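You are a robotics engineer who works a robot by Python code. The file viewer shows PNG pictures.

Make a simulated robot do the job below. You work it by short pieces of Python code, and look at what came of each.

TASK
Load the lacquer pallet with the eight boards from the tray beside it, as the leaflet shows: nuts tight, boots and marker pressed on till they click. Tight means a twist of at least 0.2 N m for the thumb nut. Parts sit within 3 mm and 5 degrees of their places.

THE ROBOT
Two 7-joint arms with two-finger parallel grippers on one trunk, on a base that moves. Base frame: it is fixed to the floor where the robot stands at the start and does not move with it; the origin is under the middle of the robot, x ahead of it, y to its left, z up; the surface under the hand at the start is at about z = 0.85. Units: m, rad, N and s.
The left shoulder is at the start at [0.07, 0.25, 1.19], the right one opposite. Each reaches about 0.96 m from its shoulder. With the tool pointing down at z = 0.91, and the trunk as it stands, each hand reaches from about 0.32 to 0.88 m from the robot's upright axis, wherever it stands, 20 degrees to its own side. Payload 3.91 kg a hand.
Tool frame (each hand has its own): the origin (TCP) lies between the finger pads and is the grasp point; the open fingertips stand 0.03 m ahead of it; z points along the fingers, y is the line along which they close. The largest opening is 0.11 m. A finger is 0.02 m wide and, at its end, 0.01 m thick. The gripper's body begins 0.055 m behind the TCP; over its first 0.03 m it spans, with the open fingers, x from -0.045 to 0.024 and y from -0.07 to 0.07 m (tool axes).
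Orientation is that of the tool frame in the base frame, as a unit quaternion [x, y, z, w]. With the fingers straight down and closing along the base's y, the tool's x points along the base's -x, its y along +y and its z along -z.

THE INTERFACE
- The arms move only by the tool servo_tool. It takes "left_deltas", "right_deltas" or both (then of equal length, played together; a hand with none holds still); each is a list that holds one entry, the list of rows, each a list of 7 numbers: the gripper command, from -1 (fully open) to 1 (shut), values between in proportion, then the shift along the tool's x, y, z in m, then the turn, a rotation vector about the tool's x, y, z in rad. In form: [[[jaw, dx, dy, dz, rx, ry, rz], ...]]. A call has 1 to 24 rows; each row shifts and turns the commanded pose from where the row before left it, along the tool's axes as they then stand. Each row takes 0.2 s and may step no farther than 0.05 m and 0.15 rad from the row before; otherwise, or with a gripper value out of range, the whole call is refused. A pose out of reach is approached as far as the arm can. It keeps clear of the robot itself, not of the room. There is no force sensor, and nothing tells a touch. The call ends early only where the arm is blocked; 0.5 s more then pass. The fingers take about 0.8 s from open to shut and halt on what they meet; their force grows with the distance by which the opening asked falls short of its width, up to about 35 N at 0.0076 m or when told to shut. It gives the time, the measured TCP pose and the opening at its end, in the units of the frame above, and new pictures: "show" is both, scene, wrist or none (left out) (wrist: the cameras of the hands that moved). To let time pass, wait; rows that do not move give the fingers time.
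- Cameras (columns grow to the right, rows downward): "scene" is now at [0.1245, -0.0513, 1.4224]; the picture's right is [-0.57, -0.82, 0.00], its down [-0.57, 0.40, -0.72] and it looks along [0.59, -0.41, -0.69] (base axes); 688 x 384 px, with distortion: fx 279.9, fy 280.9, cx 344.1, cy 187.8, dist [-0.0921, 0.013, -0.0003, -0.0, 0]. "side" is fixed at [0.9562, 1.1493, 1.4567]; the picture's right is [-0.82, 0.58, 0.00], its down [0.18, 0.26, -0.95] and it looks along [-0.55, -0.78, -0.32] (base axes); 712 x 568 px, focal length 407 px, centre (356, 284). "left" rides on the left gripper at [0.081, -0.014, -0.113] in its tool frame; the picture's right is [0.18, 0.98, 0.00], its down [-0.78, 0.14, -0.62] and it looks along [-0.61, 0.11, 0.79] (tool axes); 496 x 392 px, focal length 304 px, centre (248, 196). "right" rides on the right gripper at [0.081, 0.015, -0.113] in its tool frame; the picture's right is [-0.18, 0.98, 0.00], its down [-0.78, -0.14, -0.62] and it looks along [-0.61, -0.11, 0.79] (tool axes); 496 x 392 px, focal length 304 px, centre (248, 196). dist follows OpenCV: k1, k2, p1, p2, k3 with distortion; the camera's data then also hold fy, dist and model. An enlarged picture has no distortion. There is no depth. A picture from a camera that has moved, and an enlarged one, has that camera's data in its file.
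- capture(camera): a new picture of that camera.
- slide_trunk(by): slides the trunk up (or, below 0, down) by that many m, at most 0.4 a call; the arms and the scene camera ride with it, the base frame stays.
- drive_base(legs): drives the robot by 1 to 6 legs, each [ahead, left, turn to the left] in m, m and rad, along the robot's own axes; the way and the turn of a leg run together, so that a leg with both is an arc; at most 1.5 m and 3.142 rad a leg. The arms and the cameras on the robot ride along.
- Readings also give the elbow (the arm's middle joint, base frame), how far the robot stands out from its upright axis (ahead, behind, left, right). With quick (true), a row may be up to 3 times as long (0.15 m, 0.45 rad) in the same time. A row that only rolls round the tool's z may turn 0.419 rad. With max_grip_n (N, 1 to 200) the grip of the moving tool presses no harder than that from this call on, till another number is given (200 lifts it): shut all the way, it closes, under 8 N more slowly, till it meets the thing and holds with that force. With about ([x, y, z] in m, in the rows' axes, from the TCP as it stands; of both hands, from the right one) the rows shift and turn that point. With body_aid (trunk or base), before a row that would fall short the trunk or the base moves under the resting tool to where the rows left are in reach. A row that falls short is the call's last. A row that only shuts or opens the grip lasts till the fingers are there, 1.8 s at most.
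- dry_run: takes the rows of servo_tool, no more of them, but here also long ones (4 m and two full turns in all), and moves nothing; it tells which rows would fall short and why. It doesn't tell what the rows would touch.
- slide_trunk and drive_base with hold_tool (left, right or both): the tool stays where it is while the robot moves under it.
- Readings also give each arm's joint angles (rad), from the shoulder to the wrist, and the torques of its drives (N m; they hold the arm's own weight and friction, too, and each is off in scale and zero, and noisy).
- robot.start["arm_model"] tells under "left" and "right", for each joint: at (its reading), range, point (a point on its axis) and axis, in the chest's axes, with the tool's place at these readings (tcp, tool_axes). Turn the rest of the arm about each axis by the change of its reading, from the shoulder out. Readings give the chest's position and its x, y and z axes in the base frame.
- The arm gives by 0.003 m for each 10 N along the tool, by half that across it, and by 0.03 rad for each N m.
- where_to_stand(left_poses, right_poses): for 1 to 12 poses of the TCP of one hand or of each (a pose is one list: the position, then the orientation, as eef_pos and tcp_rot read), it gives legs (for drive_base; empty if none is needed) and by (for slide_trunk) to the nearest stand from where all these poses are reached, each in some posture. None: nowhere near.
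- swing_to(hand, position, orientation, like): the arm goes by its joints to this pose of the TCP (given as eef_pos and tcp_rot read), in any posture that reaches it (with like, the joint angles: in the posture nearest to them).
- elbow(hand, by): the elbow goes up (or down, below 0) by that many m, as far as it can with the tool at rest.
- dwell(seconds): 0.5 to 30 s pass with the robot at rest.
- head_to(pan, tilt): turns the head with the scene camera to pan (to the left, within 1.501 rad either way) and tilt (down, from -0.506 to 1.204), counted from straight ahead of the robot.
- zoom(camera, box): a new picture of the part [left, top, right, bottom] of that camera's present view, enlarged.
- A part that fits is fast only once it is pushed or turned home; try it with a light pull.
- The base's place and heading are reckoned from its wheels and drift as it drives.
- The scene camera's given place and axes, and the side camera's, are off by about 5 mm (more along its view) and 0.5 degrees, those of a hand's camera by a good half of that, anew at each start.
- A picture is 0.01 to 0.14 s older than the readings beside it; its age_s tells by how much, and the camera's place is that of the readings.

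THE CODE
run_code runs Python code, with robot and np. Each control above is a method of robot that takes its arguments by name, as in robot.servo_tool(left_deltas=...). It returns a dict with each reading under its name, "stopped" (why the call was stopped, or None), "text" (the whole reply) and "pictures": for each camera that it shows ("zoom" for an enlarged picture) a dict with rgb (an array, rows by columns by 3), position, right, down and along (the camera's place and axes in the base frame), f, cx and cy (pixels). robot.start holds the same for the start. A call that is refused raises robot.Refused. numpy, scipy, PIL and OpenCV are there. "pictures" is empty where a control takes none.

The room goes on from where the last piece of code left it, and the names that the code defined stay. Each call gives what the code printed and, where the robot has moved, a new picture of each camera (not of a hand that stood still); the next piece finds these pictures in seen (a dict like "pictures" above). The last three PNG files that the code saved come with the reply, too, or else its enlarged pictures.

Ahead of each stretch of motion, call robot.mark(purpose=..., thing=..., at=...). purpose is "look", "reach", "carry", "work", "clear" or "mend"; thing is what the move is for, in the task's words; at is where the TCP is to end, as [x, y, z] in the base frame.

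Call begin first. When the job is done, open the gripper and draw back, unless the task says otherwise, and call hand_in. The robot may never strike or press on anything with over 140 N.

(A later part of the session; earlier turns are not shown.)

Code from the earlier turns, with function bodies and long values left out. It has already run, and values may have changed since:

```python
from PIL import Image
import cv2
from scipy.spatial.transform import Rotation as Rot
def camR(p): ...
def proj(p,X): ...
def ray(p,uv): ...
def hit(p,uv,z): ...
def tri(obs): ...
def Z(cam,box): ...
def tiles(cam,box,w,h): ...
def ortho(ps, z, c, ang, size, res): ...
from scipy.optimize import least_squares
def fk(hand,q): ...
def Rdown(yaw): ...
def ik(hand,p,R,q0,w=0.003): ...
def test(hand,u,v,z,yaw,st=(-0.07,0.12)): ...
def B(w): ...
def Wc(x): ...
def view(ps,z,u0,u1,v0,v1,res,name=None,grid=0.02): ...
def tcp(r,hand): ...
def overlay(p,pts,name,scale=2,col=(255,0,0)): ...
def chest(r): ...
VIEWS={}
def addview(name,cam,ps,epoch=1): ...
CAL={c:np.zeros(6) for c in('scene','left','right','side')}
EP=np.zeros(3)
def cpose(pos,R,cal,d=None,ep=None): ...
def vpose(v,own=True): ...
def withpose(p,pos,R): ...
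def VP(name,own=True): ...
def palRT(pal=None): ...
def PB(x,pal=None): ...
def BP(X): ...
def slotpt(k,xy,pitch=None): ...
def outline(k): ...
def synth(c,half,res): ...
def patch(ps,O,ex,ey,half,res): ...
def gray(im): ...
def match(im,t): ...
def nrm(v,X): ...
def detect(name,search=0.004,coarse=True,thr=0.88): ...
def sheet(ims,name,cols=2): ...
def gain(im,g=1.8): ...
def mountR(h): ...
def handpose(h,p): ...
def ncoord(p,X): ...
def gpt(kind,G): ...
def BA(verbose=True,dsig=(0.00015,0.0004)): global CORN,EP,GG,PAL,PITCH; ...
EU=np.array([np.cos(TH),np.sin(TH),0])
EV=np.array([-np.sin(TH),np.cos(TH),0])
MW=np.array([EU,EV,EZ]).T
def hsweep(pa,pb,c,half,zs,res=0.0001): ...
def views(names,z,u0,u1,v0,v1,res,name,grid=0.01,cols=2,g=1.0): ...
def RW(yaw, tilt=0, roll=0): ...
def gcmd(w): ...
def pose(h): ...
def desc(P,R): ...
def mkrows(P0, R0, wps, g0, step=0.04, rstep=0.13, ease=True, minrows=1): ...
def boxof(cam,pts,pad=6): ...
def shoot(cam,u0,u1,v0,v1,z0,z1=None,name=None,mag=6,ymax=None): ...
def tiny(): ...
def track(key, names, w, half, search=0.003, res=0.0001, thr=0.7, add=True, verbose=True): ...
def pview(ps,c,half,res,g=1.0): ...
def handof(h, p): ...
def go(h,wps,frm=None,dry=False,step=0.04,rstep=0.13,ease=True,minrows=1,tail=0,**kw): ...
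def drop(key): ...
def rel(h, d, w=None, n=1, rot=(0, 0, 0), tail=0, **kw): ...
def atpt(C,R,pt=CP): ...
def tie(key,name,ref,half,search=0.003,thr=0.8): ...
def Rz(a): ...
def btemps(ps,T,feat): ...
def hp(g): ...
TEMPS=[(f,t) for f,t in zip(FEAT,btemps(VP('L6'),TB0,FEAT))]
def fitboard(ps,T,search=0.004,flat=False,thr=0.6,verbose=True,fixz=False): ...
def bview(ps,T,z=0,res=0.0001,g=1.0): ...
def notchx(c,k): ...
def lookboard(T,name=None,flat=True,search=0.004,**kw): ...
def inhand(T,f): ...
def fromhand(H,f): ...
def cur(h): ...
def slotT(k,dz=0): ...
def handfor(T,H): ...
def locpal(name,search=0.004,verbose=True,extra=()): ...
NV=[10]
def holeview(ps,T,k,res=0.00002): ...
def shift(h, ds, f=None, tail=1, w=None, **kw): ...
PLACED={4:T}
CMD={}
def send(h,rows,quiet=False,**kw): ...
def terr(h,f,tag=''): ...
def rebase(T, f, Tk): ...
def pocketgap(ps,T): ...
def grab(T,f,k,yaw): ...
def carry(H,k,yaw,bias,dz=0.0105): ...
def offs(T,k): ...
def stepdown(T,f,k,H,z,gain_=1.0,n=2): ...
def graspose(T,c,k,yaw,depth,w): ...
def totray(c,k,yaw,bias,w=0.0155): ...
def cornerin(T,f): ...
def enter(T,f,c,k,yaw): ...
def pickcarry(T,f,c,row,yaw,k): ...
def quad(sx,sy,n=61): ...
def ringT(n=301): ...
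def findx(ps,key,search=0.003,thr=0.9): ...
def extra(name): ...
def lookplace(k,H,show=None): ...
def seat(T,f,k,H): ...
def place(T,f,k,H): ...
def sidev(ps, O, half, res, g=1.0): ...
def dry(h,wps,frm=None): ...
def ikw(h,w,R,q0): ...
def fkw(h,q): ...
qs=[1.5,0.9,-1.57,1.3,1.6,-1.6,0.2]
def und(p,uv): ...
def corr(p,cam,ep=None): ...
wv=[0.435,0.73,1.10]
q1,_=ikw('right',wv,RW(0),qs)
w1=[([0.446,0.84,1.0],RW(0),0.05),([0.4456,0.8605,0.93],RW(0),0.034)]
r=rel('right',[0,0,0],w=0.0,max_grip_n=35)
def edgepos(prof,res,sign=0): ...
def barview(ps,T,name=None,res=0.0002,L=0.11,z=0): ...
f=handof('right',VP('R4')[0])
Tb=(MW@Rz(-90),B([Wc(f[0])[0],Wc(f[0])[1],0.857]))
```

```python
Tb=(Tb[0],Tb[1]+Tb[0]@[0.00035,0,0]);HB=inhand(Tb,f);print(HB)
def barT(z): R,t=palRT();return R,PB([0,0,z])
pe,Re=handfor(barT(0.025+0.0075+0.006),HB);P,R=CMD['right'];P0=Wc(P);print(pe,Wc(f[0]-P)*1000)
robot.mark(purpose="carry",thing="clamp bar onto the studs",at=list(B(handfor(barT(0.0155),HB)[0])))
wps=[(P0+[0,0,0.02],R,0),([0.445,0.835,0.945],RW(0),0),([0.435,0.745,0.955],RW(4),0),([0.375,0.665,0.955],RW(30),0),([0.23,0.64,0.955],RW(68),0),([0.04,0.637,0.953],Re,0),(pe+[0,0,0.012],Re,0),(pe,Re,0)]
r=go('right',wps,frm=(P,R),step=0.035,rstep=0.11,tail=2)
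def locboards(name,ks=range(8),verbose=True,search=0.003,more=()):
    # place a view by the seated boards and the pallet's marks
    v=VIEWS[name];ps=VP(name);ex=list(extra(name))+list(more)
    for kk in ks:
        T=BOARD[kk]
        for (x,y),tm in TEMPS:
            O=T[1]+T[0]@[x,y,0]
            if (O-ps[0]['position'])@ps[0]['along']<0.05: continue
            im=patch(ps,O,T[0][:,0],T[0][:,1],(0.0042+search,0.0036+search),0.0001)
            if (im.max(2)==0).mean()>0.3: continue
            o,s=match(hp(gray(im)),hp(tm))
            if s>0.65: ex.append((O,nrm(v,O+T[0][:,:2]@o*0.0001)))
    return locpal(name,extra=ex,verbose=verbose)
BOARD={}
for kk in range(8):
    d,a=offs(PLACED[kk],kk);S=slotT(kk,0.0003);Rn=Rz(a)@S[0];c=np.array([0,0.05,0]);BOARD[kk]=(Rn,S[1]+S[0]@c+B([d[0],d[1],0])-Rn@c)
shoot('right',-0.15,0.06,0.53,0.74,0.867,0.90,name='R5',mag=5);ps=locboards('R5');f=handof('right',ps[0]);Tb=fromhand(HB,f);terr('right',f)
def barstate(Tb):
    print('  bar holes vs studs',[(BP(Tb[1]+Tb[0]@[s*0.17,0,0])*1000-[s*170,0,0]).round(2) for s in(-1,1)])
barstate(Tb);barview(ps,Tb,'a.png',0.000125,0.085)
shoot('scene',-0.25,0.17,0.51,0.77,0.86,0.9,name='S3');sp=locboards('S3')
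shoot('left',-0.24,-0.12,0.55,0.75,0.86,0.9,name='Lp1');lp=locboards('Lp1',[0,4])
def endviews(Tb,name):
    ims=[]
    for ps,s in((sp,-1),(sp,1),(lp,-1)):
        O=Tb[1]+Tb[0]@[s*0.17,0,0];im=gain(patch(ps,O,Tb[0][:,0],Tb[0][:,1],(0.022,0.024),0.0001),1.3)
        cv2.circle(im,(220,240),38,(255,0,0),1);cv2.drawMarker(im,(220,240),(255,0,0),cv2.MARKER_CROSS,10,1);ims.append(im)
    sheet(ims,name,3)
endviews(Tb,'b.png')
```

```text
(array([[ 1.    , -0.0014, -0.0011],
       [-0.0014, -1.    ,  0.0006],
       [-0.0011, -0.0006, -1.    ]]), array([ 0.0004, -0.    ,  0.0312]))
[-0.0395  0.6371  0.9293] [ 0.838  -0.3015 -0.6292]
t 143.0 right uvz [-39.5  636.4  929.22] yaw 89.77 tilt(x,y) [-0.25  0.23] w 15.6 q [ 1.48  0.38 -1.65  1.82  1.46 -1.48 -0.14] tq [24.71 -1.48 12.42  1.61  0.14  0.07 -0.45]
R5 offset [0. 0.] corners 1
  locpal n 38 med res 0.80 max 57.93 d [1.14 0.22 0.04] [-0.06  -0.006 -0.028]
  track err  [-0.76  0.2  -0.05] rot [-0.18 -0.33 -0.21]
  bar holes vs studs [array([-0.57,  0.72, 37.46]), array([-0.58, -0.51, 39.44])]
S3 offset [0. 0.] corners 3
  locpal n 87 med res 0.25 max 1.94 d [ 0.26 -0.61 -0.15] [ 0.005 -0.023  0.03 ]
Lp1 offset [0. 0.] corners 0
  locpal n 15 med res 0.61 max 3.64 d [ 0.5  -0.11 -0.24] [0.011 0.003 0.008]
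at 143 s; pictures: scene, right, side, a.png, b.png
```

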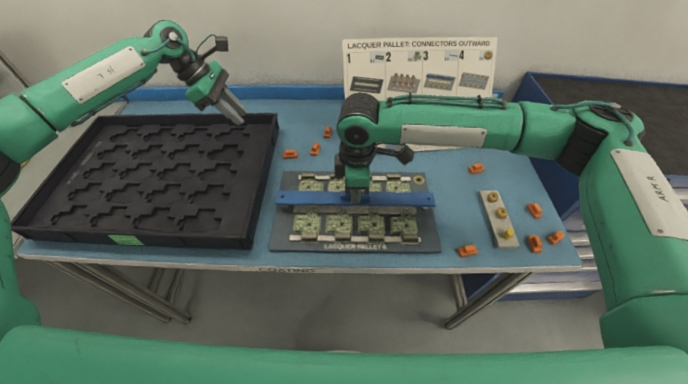

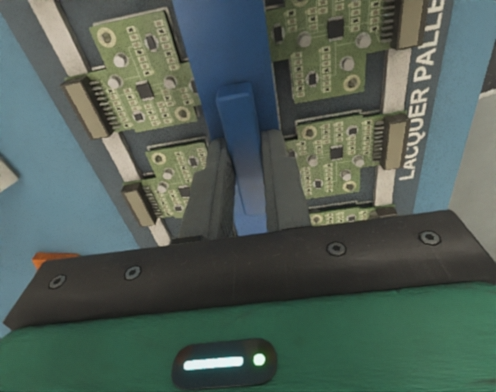

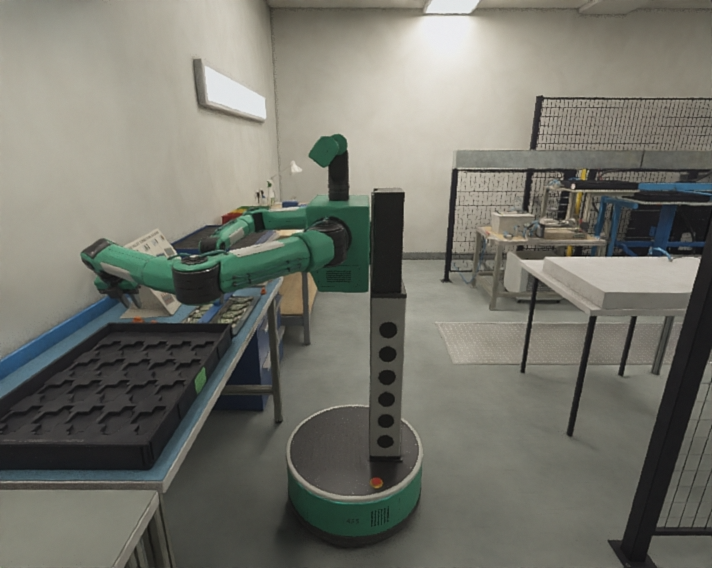

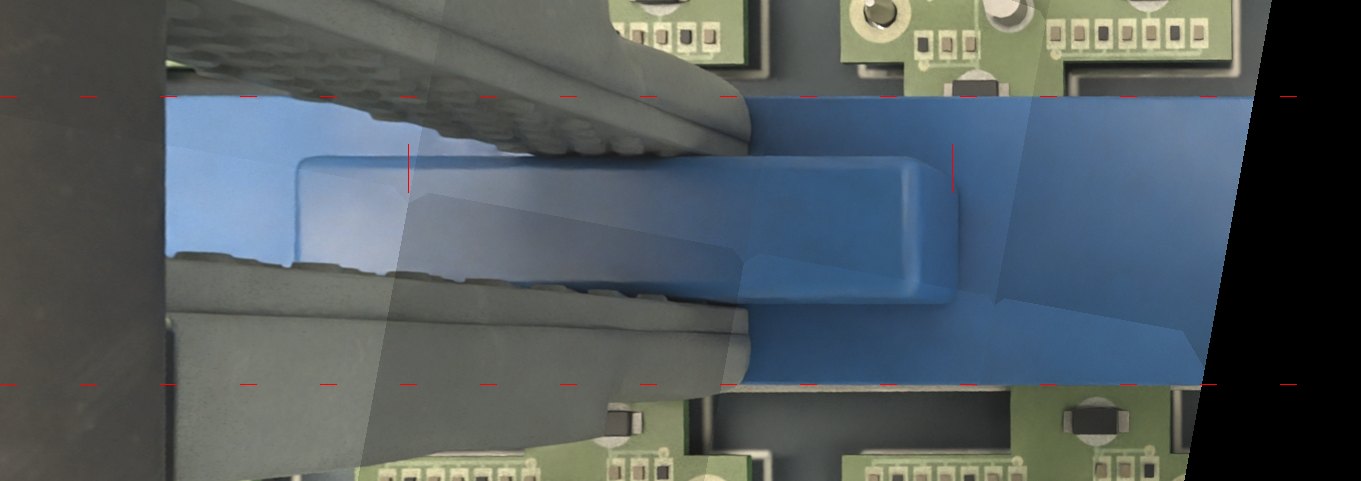

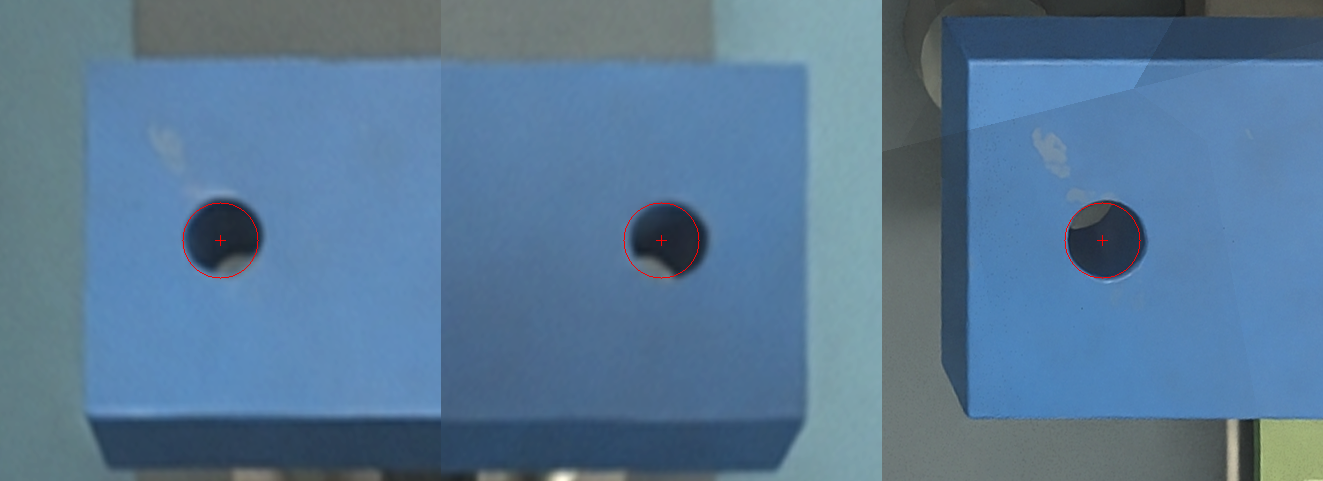

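```python
HB=(HB[0],HB[1]+HB[0]@[0.0005,0,0])
r=rel('right',[0,-0.0002,-0.011],n=3,rot=(0,0.2,0.12),tail=1)
def lookbar():
    global sp,lp
    NV[0]+=1;n='R%d'%NV[0];shoot('right',-0.15,0.06,0.53,0.74,0.867,0.88,name=n,mag=5);ps=locboards(n);f=handof('right',ps[0]);Tb=fromhand(HB,f);terr('right',f);barstate(Tb)
    shoot('scene',-0.25,0.17,0.51,0.77,0.86,0.9,name='S3');sp=locboards('S3',verbose=False)
    shoot('left',-0.24,-0.12,0.55,0.75,0.86,0.9,name='Lp1');lp=locboards('Lp1',[0,4],verbose=False)
    endviews(Tb,'b.png');return Tb,f,ps
Tb,f,ps=lookbar()
```

```text
t 143.9 right uvz [-39.06 634.76 918.19] yaw 90.19 tilt(x,y) [-0.31 -0.33] w 15.6 q [ 1.46  0.38 -1.66  1.81  1.44 -1.47 -0.15] tq [24.53 -2.09 12.    1.73  0.11  0.07 -0.44]
R46 offset [0. 0.] corners 2
  locpal n 39 med res 0.92 max 4.95 d [ 1.85 -0.51 -0.15] [-0.178 -0.009  0.003]
  track err  [ 0.11 -0.18 -0.39] rot [-0.17 -0.08  0.11]
  bar holes vs studs [array([ 0.5 , -1.12, 27.47]), array([ 0.49,  0.26, 26.75])]
S3 offset [0. 0.] corners 3
Lp1 offset [0. 0.] corners 0
at 144 s; pictures: scene, right, side, b.png
```

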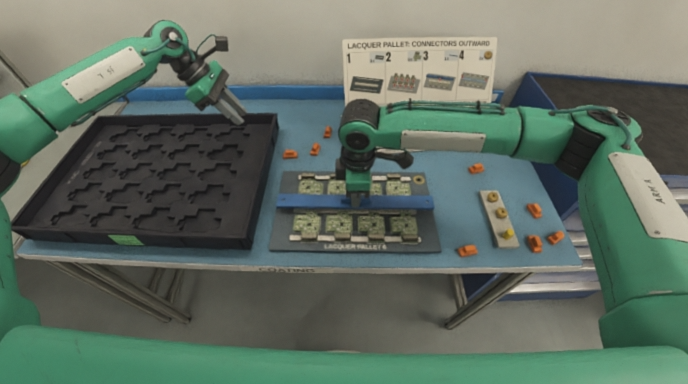

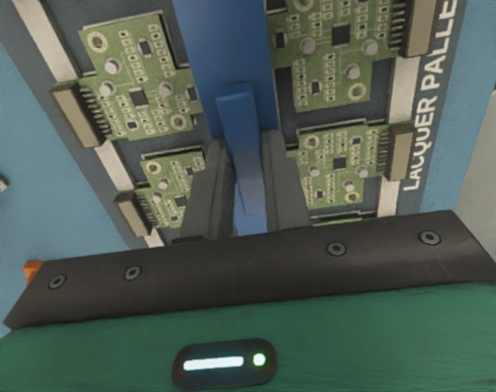

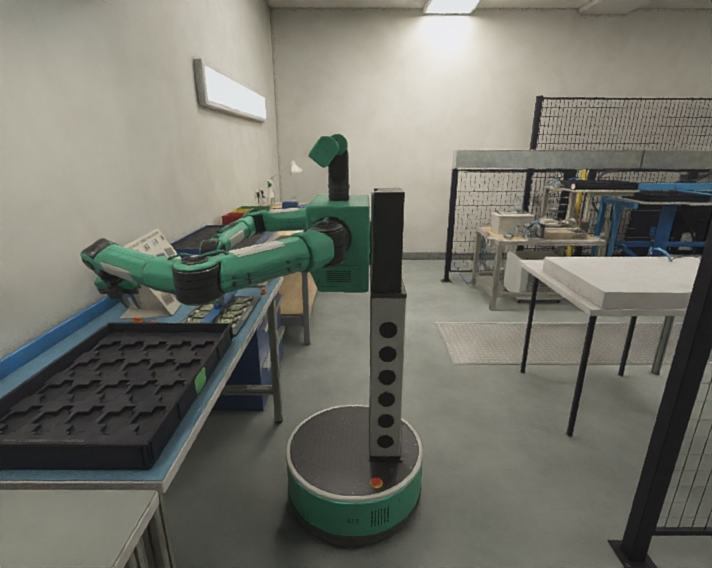

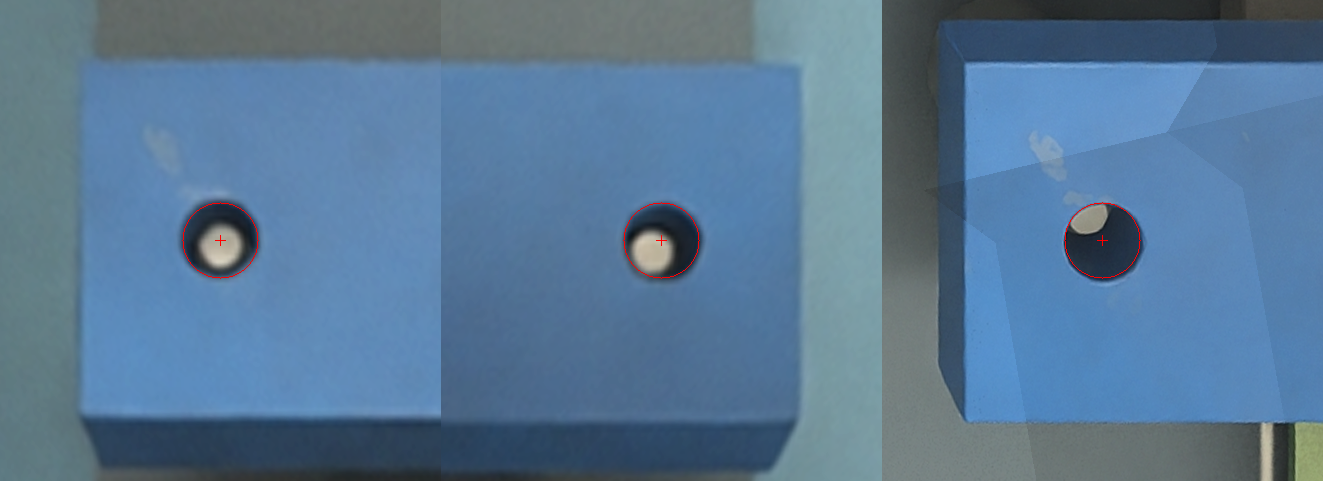

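```python
r=shift('right',[[-0.0003,0.0003,-0.004],[0,0,-0.005],[0,0,-0.003]],tail=1)
Tb,f,ps=lookbar()
```

```text
t 144.9 right uvz [-39.07 635.78 906.56] yaw 90.10 tilt(x,y) [-0.29 -0.16] w 15.6 q [ 1.44  0.38 -1.67  1.8   1.42 -1.46 -0.16] tq [23.78 -1.81 11.7   1.86  0.06  0.22 -0.38]
R47 offset [0. 0.] corners 2
  locpal n 40 med res 0.80 max 77.90 d [ 1.86 -0.23 -0.09] [-0.008 -0.011  0.12 ]
  track err  [-0.15 -0.02  0.21] rot [-0.24 -0.1   0.14]
  bar holes vs studs [array([-0.04, -0.73, 16.01]), array([-0.04,  0.83, 15.42])]
S3 offset [0. 0.] corners 3
Lp1 offset [0. 0.] corners 0
at 145 s; pictures: scene, right, side, b.png
```

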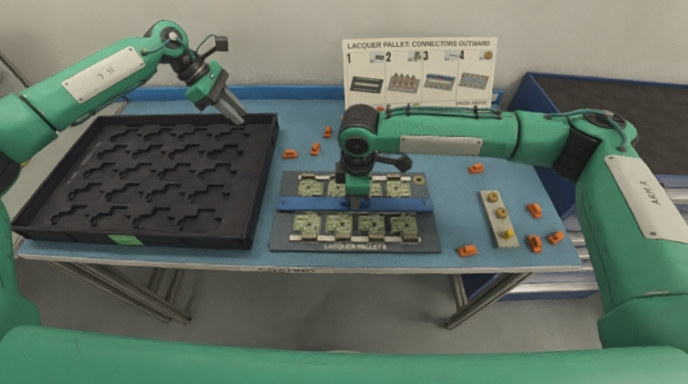

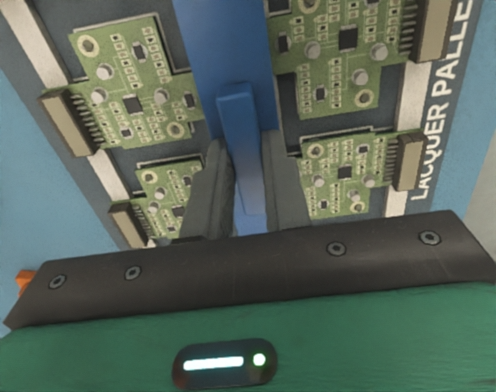

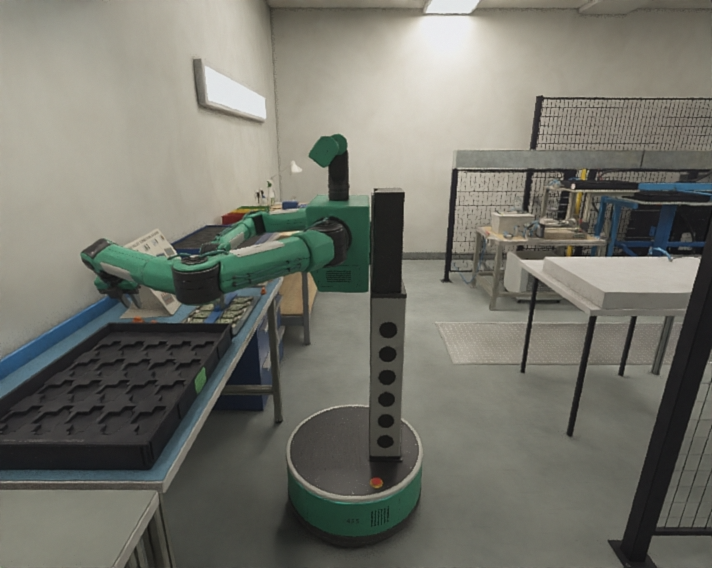

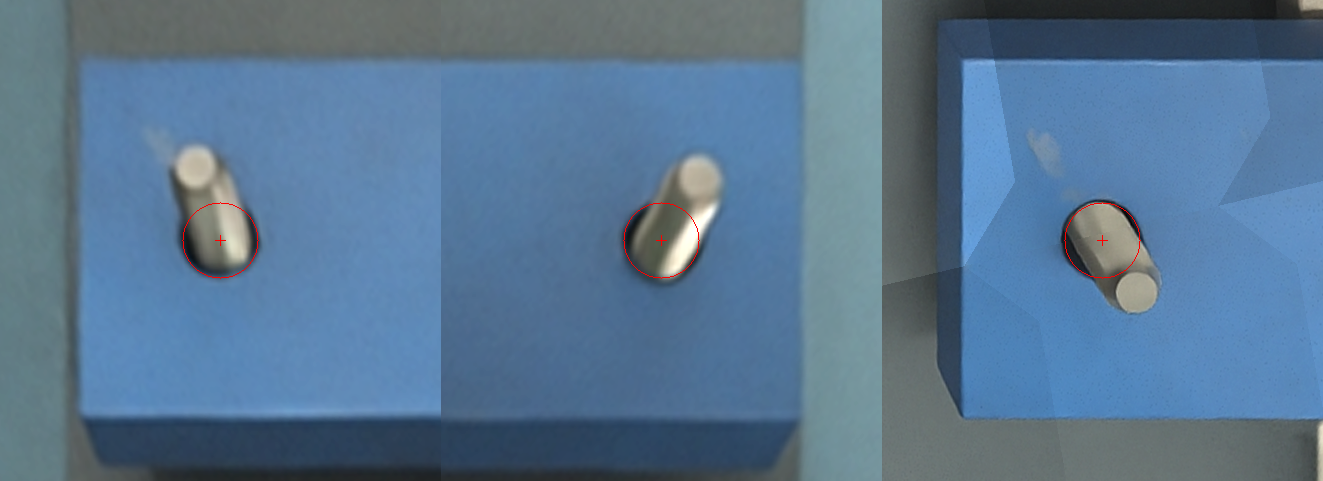

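```python
robot.mark(purpose="clear",thing="clamp bar",at=list(f[0]+[0,0,0.03]))
shift('right',[[0,0,0]],f=f,w=0.026,tail=1,quiet=True)
shoot('scene',-0.25,0.17,0.51,0.77,0.86,0.9,name='S3');sp=locboards('S3',verbose=False)
shoot('left',-0.24,-0.12,0.55,0.75,0.86,0.9,name='Lp1');lp=locboards('Lp1',[0,4],verbose=False);endviews(Tb,'b.png')
P,R=CMD['right'];P0=Wc(P);NUT=[np.array([0.3036,0.6742,0.875]),np.array([0.3118,0.6244,0.875])]
robot.mark(purpose="reach",thing="first thumb nut",at=list(B(NUT[0]+[0,0,0.018])))
wps=[(P0+[0,0,0.022],R,0.03),(P0+[0.04,0,0.045],RW(100),0.038),([0.24,0.668,0.95],RW(170),0.04),(NUT[0]+[0,0,0.058],RW(180),0.04),(NUT[0]+[0,0,0.04],RW(180),0.04)]
dry('right',wps,(P,R));r=go('right',wps,frm=(P,R),tail=1)
shoot('right',0.28,0.345,0.55,0.70,0.86,0.885,name='R50',mag=6);f=handof('right',VP('R50')[0]);print(desc(*f))
views(['R50','R1'],0.875,0.275,0.345,0.60,0.70,0.000125,'a.png',cols=2,g=1.2)
```

```text
S3 offset [0. 0.] corners 3
Lp1 offset [0. 0.] corners 0
15 15 every row is in reach
t 150.0 right uvz [304.45 673.58 916.06] yaw 179.84 tilt(x,y) [ 0.02 -0.18] w 40.5 q [ 1.48  1.07 -1.67  1.81  1.48 -1.4  -2.41] tq [17.63 -0.89 11.14  1.39  0.07  0.08 -0.3 ]
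uvz [304.45 673.58 916.06] yaw 179.84 tilt(x,y) [ 0.02 -0.18]
at 150 s; pictures: scene, right, side, b.png, a.png
```

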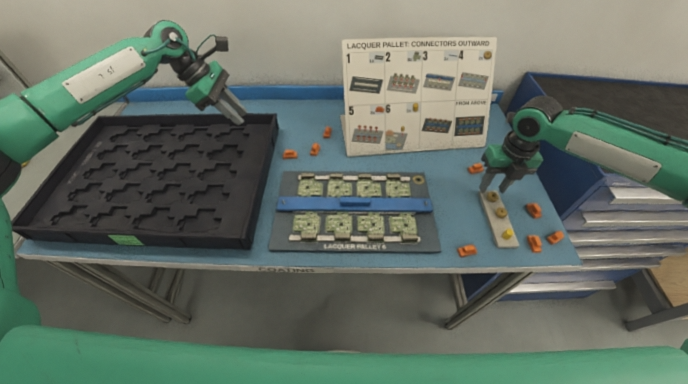

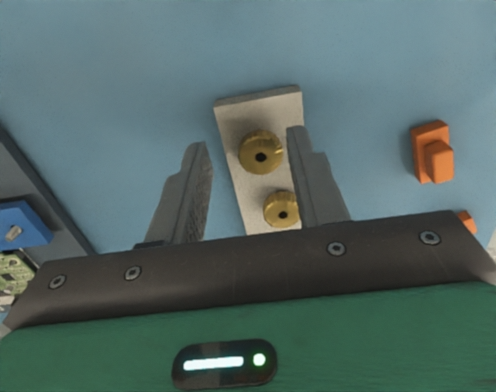

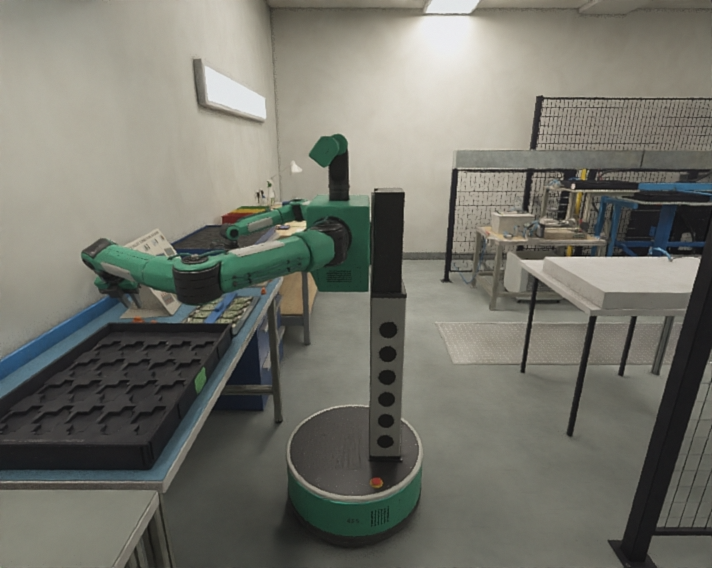

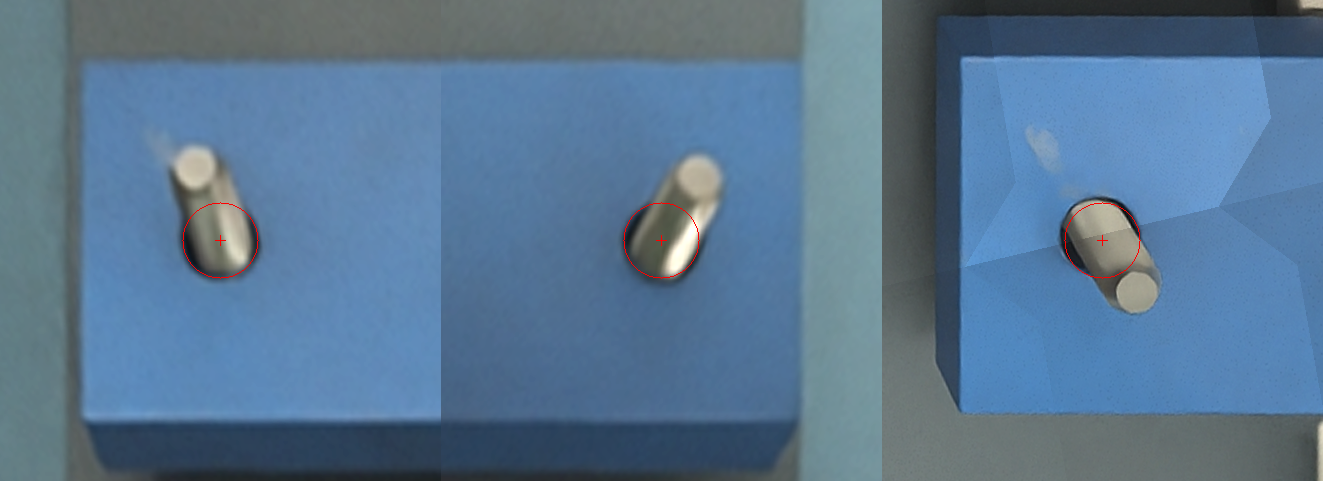

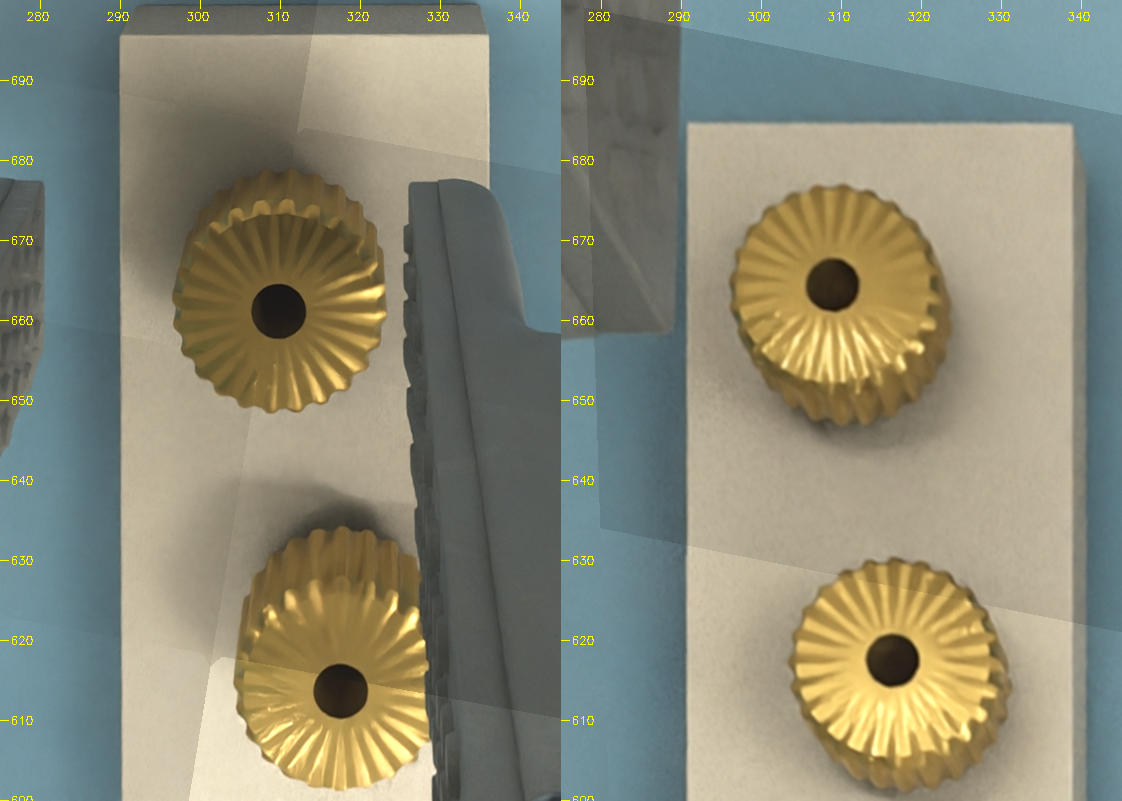

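```python
def disc(ps,O,r,half=0.006,res=0.00005,dark=True,ex=None,ey=None):
    ex=EU if ex is None else ex;ey=EV if ey is None else ey
    im=patch(ps,O,ex,ey,(half+r*1.3,half+r*1.3),res)
    if im.max()==0: return None,0
    n=2*int(r*1.3/res)+1;x=(np.arange(n)-n//2)*res;X,Y=np.meshgrid(x,x);t=cv2.GaussianBlur((np.hypot(X,Y)<r).astype(np.float32),(0,0),2)
    g=np.minimum(gray(im),np.percentile(gray(im),45)) if dark else gray(im)
    o,s=match(g,-t if dark else t);return O+res*(o[0]*ex+o[1]*ey),s
def mini(obs,pts,free,sig=0.0008):
    # obs: (view, point key, 3D point on the ray)
    ob=[(n,k,nrm(VIEWS[n],X)) for n,k,X in obs];ks=list(pts)
    def f(x):
        out=[];d={n:np.r_[x[3*i:3*i+3],0,0,0] for i,n in enumerate(free)};P=x[3*len(free):].reshape(-1,3)
        for n,k,o in ob:
            v=VIEWS[n];pos,R=cpose(v['pos'],v['R'],CAL[v['cam']],d.get(n,v['d']),EP if v['epoch']==0 else None);c=(P[ks.index(k)]-pos)@R;out.append((c[:2]/c[2]-o)/0.0004)
        return np.r_[np.concatenate(out),x[:3*len(free)]/sig]
    s=least_squares(f,np.r_[np.zeros(3*len(free)),np.concatenate([pts[k] for k in ks])],loss='soft_l1',x_scale=1e-3)
    for i,n in enumerate(free): VIEWS[n]['d']=np.r_[s.x[3*i:3*i+3],0,0,0];print(n,'d',(Wc(s.x[3*i:3*i+3])*1000).round(2))
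    P=s.x[3*len(free):].reshape(-1,3);print('max res',np.abs(s.fun[:2*len(ob)]).max().round(2),{k:(Wc(p)*1000).round(2) for k,p in zip(ks,P)});return dict(zip(ks,P))
obs=[];pts={'n0':B([0.3095,0.663,0.876]),'n1':B([0.317,0.616,0.876])}
for n in('S1','S0','R0','R1','R50'):
    for kx in('n0','n1'):
        X,s=disc(VP(n),pts[kx],0.0033)
        if s>0.75: obs.append((n,kx,X))
    for kx,c,q in(('c0',[0.2865,0.695,0.861],(-1,1)),('c1',[0.336,0.695,0.861],(1,1))):
        pts[kx]=B(c);im=patch(VP(n),B(c),EU,EV,(0.007,0.007),0.0001)
        if im.max()==0: continue
        o,s=match(im[...,0].astype(np.float32),quad(*q))
        if s>0.9: obs.append((n,kx,B(c)+1e-4*(o[0]*EU+o[1]*EV)))
print([(n,k) for n,k,_ in obs]);PT=mini(obs,pts,['R1','R50']);f=handof('right',VP('R50')[0]);print(desc(*f));terr('right',f)
views(['R50'],PT['n0'][2],0.29,0.33,0.645,0.685,0.00005,'a.png',cols=1,g=1.2,grid=0.005)
```

```text
[('S1', 'n0'), ('S1', 'n1'), ('S1', 'c0'), ('S1', 'c1'), ('S0', 'n0'), ('S0', 'n1'), ('S0', 'c0'), ('S0', 'c1'), ('R0', 'n0'), ('R0', 'c0'), ('R0', 'c1'), ('R1', 'n0'), ('R1', 'n1'), ('R1', 'c0'), ('R1', 'c1'), ('R50', 'n0'), ('R50', 'n1')]
R1 d [-0.42  0.29  0.46]
R50 d [-1.32  1.95 -1.1 ]
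max res 0.92 {'n0': array([308.61, 664.41, 876.05]), 'n1': array([316.2 , 617.55, 875.99]), 'c0': array([286.36, 692.9 , 861.38]), 'c1': array([336.3, 693. , 861.1])}
uvz [303.13 675.52 914.95] yaw 179.84 tilt(x,y) [ 0.02 -0.18]
  track err  [-0.47  1.32 -0.05] rot [-0.18  0.02 -0.16]
at 150 s; pictures: a.png
```

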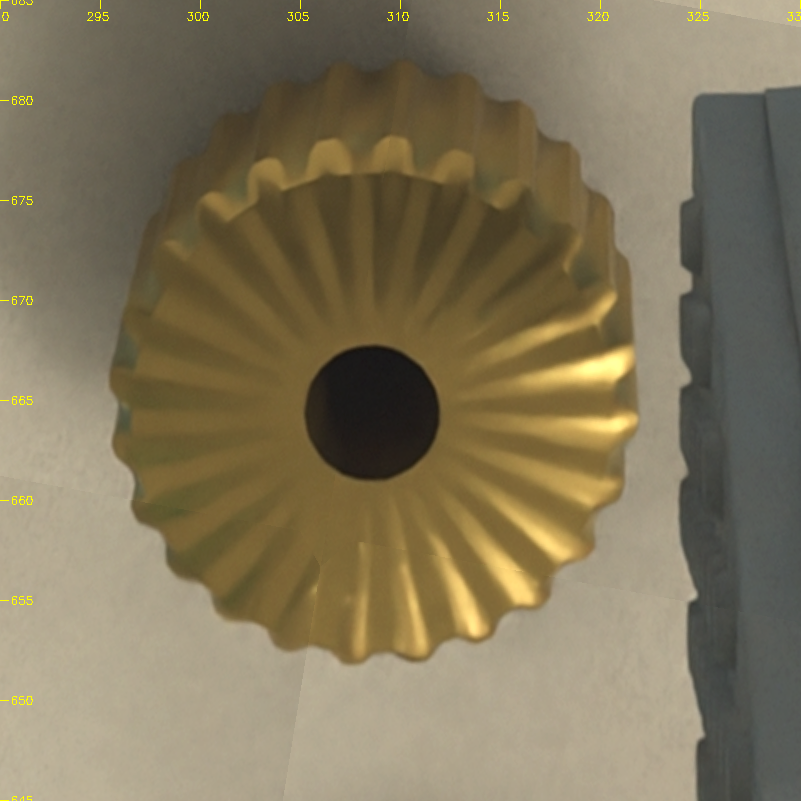

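```python
pe=Wc(PT['n0'])+[0,0,0.0172]
robot.mark(purpose="reach",thing="first thumb nut",at=list(B(pe)))
r=go('right',[(pe+[0,0,0.015],RW(180),0.038),(pe,RW(180),0.038)],frm=f,step=0.01,tail=1,quiet=True)
def looknut(zt,name=None,cen=None):
    # nut top at tool z = zt; gives the hole's centre in tool axes
    f=cur('right');w=Wc(f[0]+f[1]@[0,0,zt]);ps=shoot('right',w[0]-0.016,w[0]+0.016,w[1]-0.016,w[1]+0.016,w[2]);f=handof('right',ps[0])
    X,s=disc(ps,f[0]+f[1]@[0,0,zt],0.00335,half=0.004,ex=f[1][:,0],ey=-f[1][:,1]);h=f[1].T@(X-f[0]);print('  nut in tool',(h*1000).round(2),round(s,2))
    if name:
        im=gain(patch(ps,X,-f[1][:,1],f[1][:,0],(0.02,0.022),0.0001),1.2);cv2.circle(im,(200,220),131,(255,0,0),1);cv2.circle(im,(200,220),33,(255,0,0),1);Image.fromarray(im).save(name)
    return h,f,ps
h,f,ps=looknut(0.0172)
r=rel('right',[0,0,0],w=0,max_grip_n=20)
h,f,ps=looknut(0.0172,'a.png')
```

```text
nut in tool [ 1.81 -0.67 17.2 ] 0.98
t 152.4 right uvz [310.48 660.88 894.07] yaw -179.98 tilt(x,y) [ 0.03 -0.04] w 24.7 q [ 1.45  1.1  -1.7   1.83  1.45 -1.35 -2.41] tq [17.42 -0.06 11.07  1.51  0.14  0.01 -0.41]
  nut in tool [ 0.92 -0.07 17.2 ] 0.98
at 152 s; pictures: scene, right, side, a.png
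```

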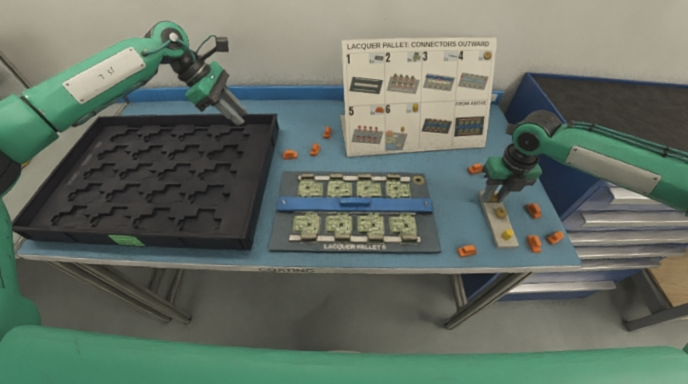

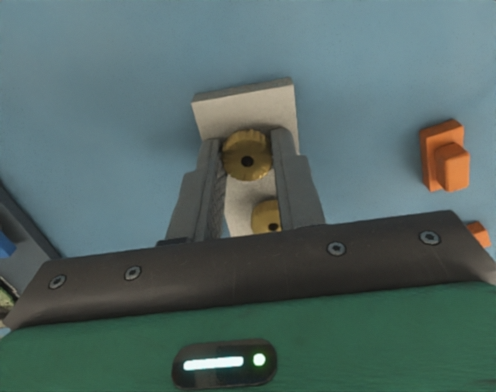

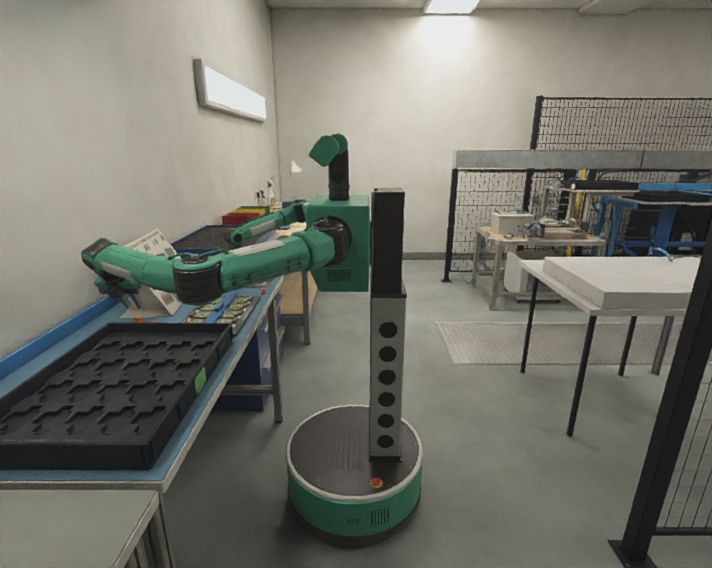

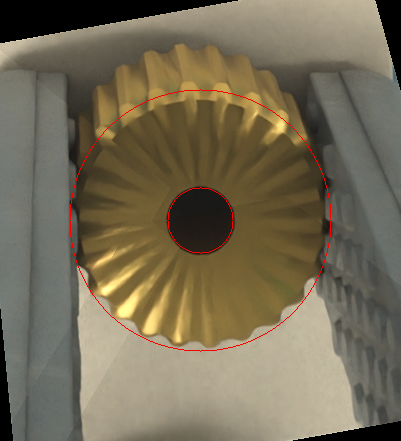

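```python
def locpts(name,obs,sig=0.001):
    v=VIEWS[name];X=np.array([o[0] for o in obs]);ob=np.array([nrm(v,o[1]) for o in obs])
    def f(d):
        pos,R=cpose(v['pos'],v['R'],CAL[v['cam']],np.r_[d,0,0,0]);c=(X-pos)@R;return np.r_[(c[:,:2]/c[:,2:]-ob).ravel()/0.0005,d/sig]
    s=least_squares(f,np.zeros(3),loss='soft_l1',x_scale=1e-3);v['d']=np.r_[s.x,0,0,0];print('  loc',len(X),'d',(Wc(s.x)*1000).round(2),'max res',np.abs(s.fun[:-3]).max().round(2));return VP(name)
def locblock(name,nuts=('n1',)):
    ps=VP(name);obs=[]
    for kx,q in(('c0',(-1,1)),('c1',(1,1))):
        im=patch(ps,PT[kx],EU,EV,(0.007,0.007),0.0001);o,s=match(im[...,0].astype(np.float32),quad(*q))
        if s>0.85: obs.append((PT[kx],PT[kx]+1e-4*(o[0]*EU+o[1]*EV)))
    for kx in nuts:
        X,s=disc(ps,PT[kx],0.00335)
        if s>0.8: obs.append((PT[kx],X))
    return locpts(name,obs)
shoot('right',0.28,0.345,0.60,0.70,0.86,0.877,name='R51',mag=6);ps=locblock('R51');f=handof('right',ps[0]);terr('right',f)
X,s=disc(ps,PT['n0'],0.00335);HN=f[1].T@(X-f[0]);print('nut in tool',HN*1000,s)
NH=0.0146
STUD={s:Wc(PB([s*0.170,0,0.025])) for s in(-1,1)};print(STUD)
def nutpose(s,gap,R,HN): return Wc(B(STUD[s]+[0,0,NH+gap])-R@HN)
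Re=RW(228);pe=nutpose(1,0.004,Re,HN);P,R=CMD['right'];P0=Wc(P)
robot.mark(purpose="carry",thing="first thumb nut onto the right stud",at=list(B(pe-[0,0,0.005])))
wps=[(P0+[0,0,0.02],R,0),(P0+[-0.04,-0.005,0.05],RW(190),0),(pe+[0.012,0,0.024],Re,0),(pe+[0,0,0.008],Re,0),(pe,Re,0)]
dry('right',wps,(P,R));r=go('right',wps,frm=(P,R),step=0.03,tail=1)
def lookstud(s,show='a.png'):
    global sp
    NV[0]+=1;n='R%d'%NV[0];addview(n,'right',tiles('right',[40,0,470,235],99,79));ps=locboards(n,[2,3,6,7] if s>0 else [0,1,4,5]);f=handof('right',ps[0]);terr('right',f)
    return f,ps
f,ps=lookstud(1);print('nut bottom vs stud top',(Wc(f[0]+f[1]@HN)-[0,0,NH]-STUD[1])*1000)
shoot('scene',-0.25,0.17,0.51,0.77,0.86,0.9,name='S3');sp=locboards('S3')
O=B(STUD[1]);sheet([sidev(sp,O,(0.025,0.03),0.0001,1.3),gain(patch(sp,f[0]+f[1]@HN,EU,EV,(0.025,0.03),0.0001),1.3),gain(patch(ps,f[0]+f[1]@HN,EU,EV,(0.025,0.03),0.0001),1.3)],'a.png',3)
```

```text
loc 3 d [-1.22  2.13 -1.68] max res 2.71
  track err  [ 0.14 -0.15 -0.88] rot [-0.22  0.05 -0.14]
nut in tool [ 1.4071  0.012  16.3412] 0.971450686454773
{-1: array([-0.2091,  0.637 ,  0.8846]), 1: array([0.1309, 0.6372, 0.8846])}
10 10 every row is in reach
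t 155.2 right uvz [133.18 635.   918.92] yaw -132.02 tilt(x,y) [ 0.13 -0.2 ] w 24.7 q [ 1.5   0.79 -1.7   1.98  1.45 -1.43 -2.8 ] tq [21.09 -0.9  10.88  1.41  0.    0.13 -0.34]
R48 offset [0. 0.] corners 3
  locpal n 21 med res 0.67 max 51.66 d [2.39 1.89 0.24] [-0.002  0.017  0.14 ]
  track err  [-1.46 -0.3  -0.33] rot [-0.24 -0.07  0.12]
nut bottom vs stud top [-1.4423 -0.3703  3.6647]
S3 offset [0. 0.] corners 3
  locpal n 104 med res 0.29 max 1.51 d [-0.01 -0.51 -0.23] [ 0.002 -0.046  0.049]
at 155 s; pictures: scene, right, side, a.png
```

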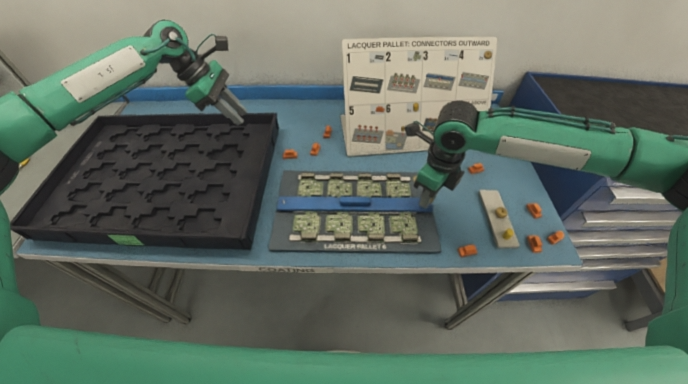

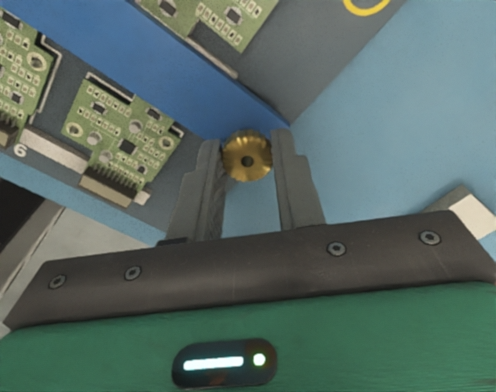

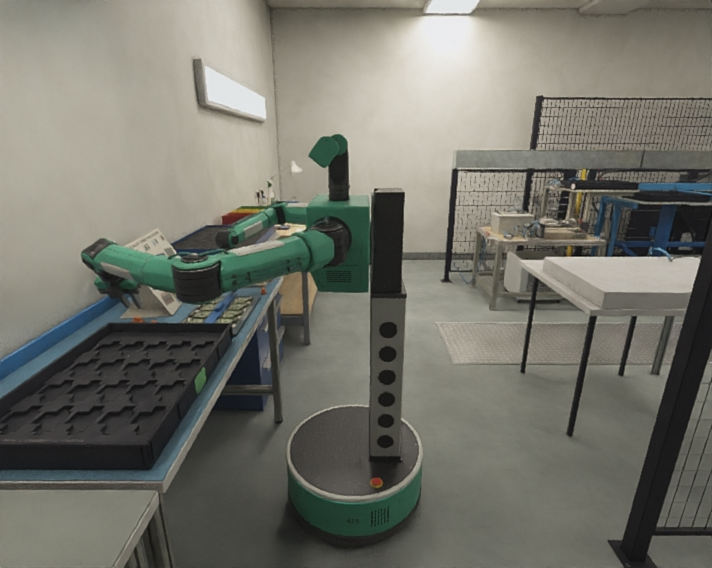

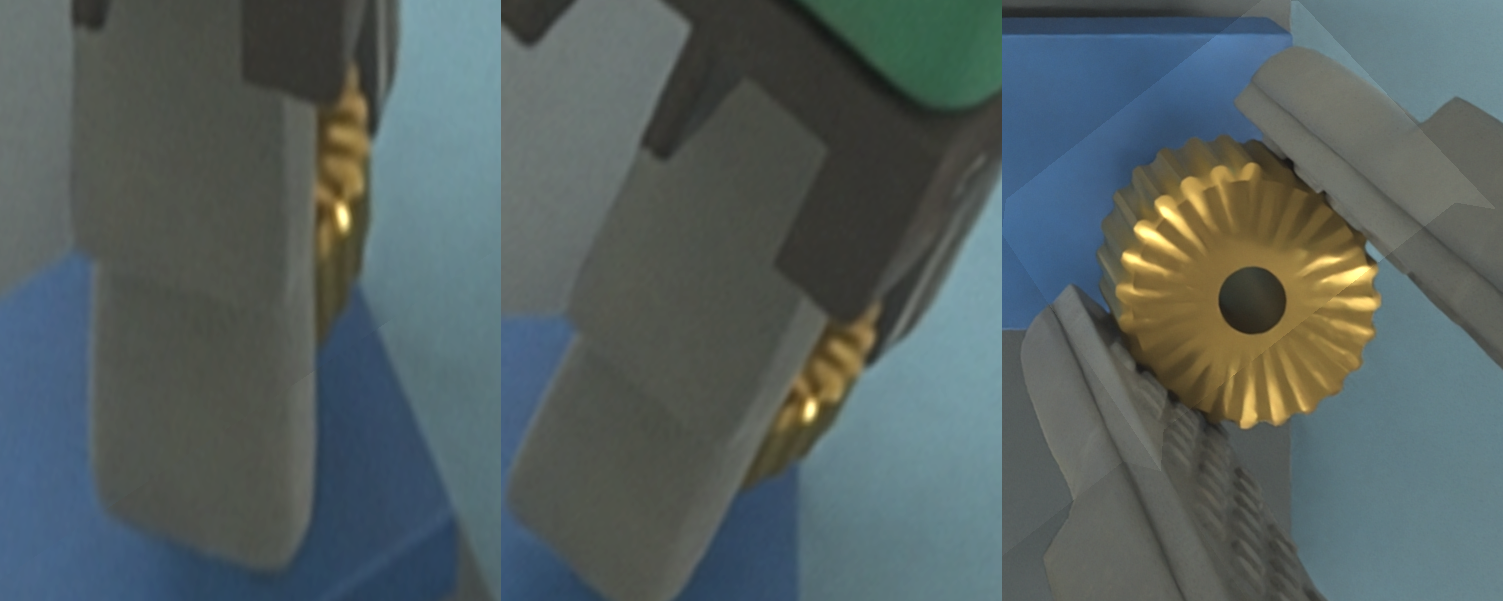

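```python
def nutoff(f,s): d=Wc(f[0]+f[1]@HN)-[0,0,NH]-STUD[s];print('  nut bottom vs stud top',(d*1000).round(2));return d
d=nutoff(f,1)
r=shift('right',[[-d[0]*0.8,-d[1]*0.8,-0.001],[0,0,0.0016-d[2]]],f=f,tail=1)
f,ps=lookstud(1);d=nutoff(f,1);tiny()
```

```text
nut bottom vs stud top [-1.44 -0.37  3.66]
t 155.9 right uvz [134.23 635.6  916.63] yaw -131.90 tilt(x,y) [ 0.07 -0.22] w 24.7 q [ 1.5   0.79 -1.7   1.98  1.45 -1.42 -2.8 ] tq [19.97 -0.6  10.85  1.46  0.1   0.23 -0.37]
R49 offset [0. 0.] corners 3
  locpal n 20 med res 0.75 max 52.80 d [ 1.66  1.63 -0.28] [-0.005  0.017 -0.018]
  track err  [-1.1  -0.59 -0.07] rot [-0.21 -0.13  0.08]
  nut bottom vs stud top [ 0.08 -0.34  0.86]
at 156 s; pictures: scene, side, t.png
```

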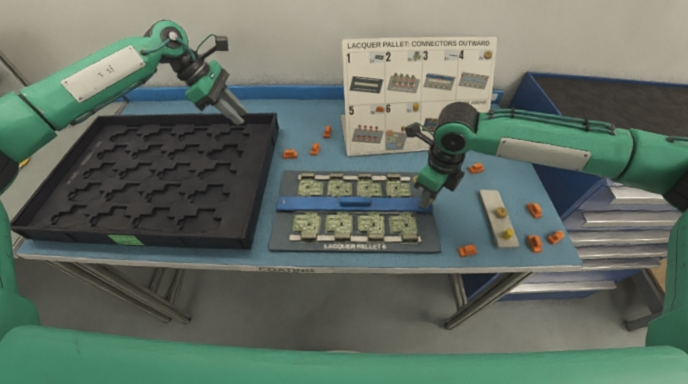

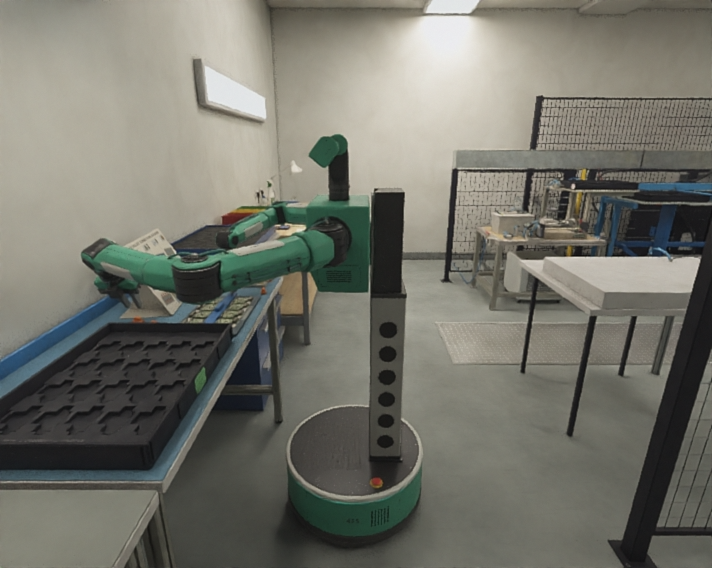

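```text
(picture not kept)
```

```python
r=shift('right',[[0,0.0002,-0.002],[0,0,-0.002]],f=f,tail=1)
f,ps=lookstud(1);d=nutoff(f,1);h,_,_=looknut(HN[2],'a.png')
```

```text
t 156.7 right uvz [134.44 634.03 913.58] yaw -131.95 tilt(x,y) [ 0.12 -0.11] w 24.7 q [ 1.49  0.79 -1.71  1.97  1.44 -1.42 -2.8 ] tq [20.05 -1.49 10.43  1.46  0.03  0.05 -0.36]
R50 offset [0. 0.] corners 3
  locpal n 19 med res 0.72 max 53.59 d [ 2.79  0.71 -1.29] [-0.009  0.013 -0.006]
  track err  [-0.76 -0.9  -0.14] rot [-0.17 -0.01  0.04]
  nut bottom vs stud top [ 0.38 -0.43 -3.2 ]
  nut in tool [ 1.42 -0.   16.34] 0.99
at 157 s; pictures: scene, right, side, a.png
```

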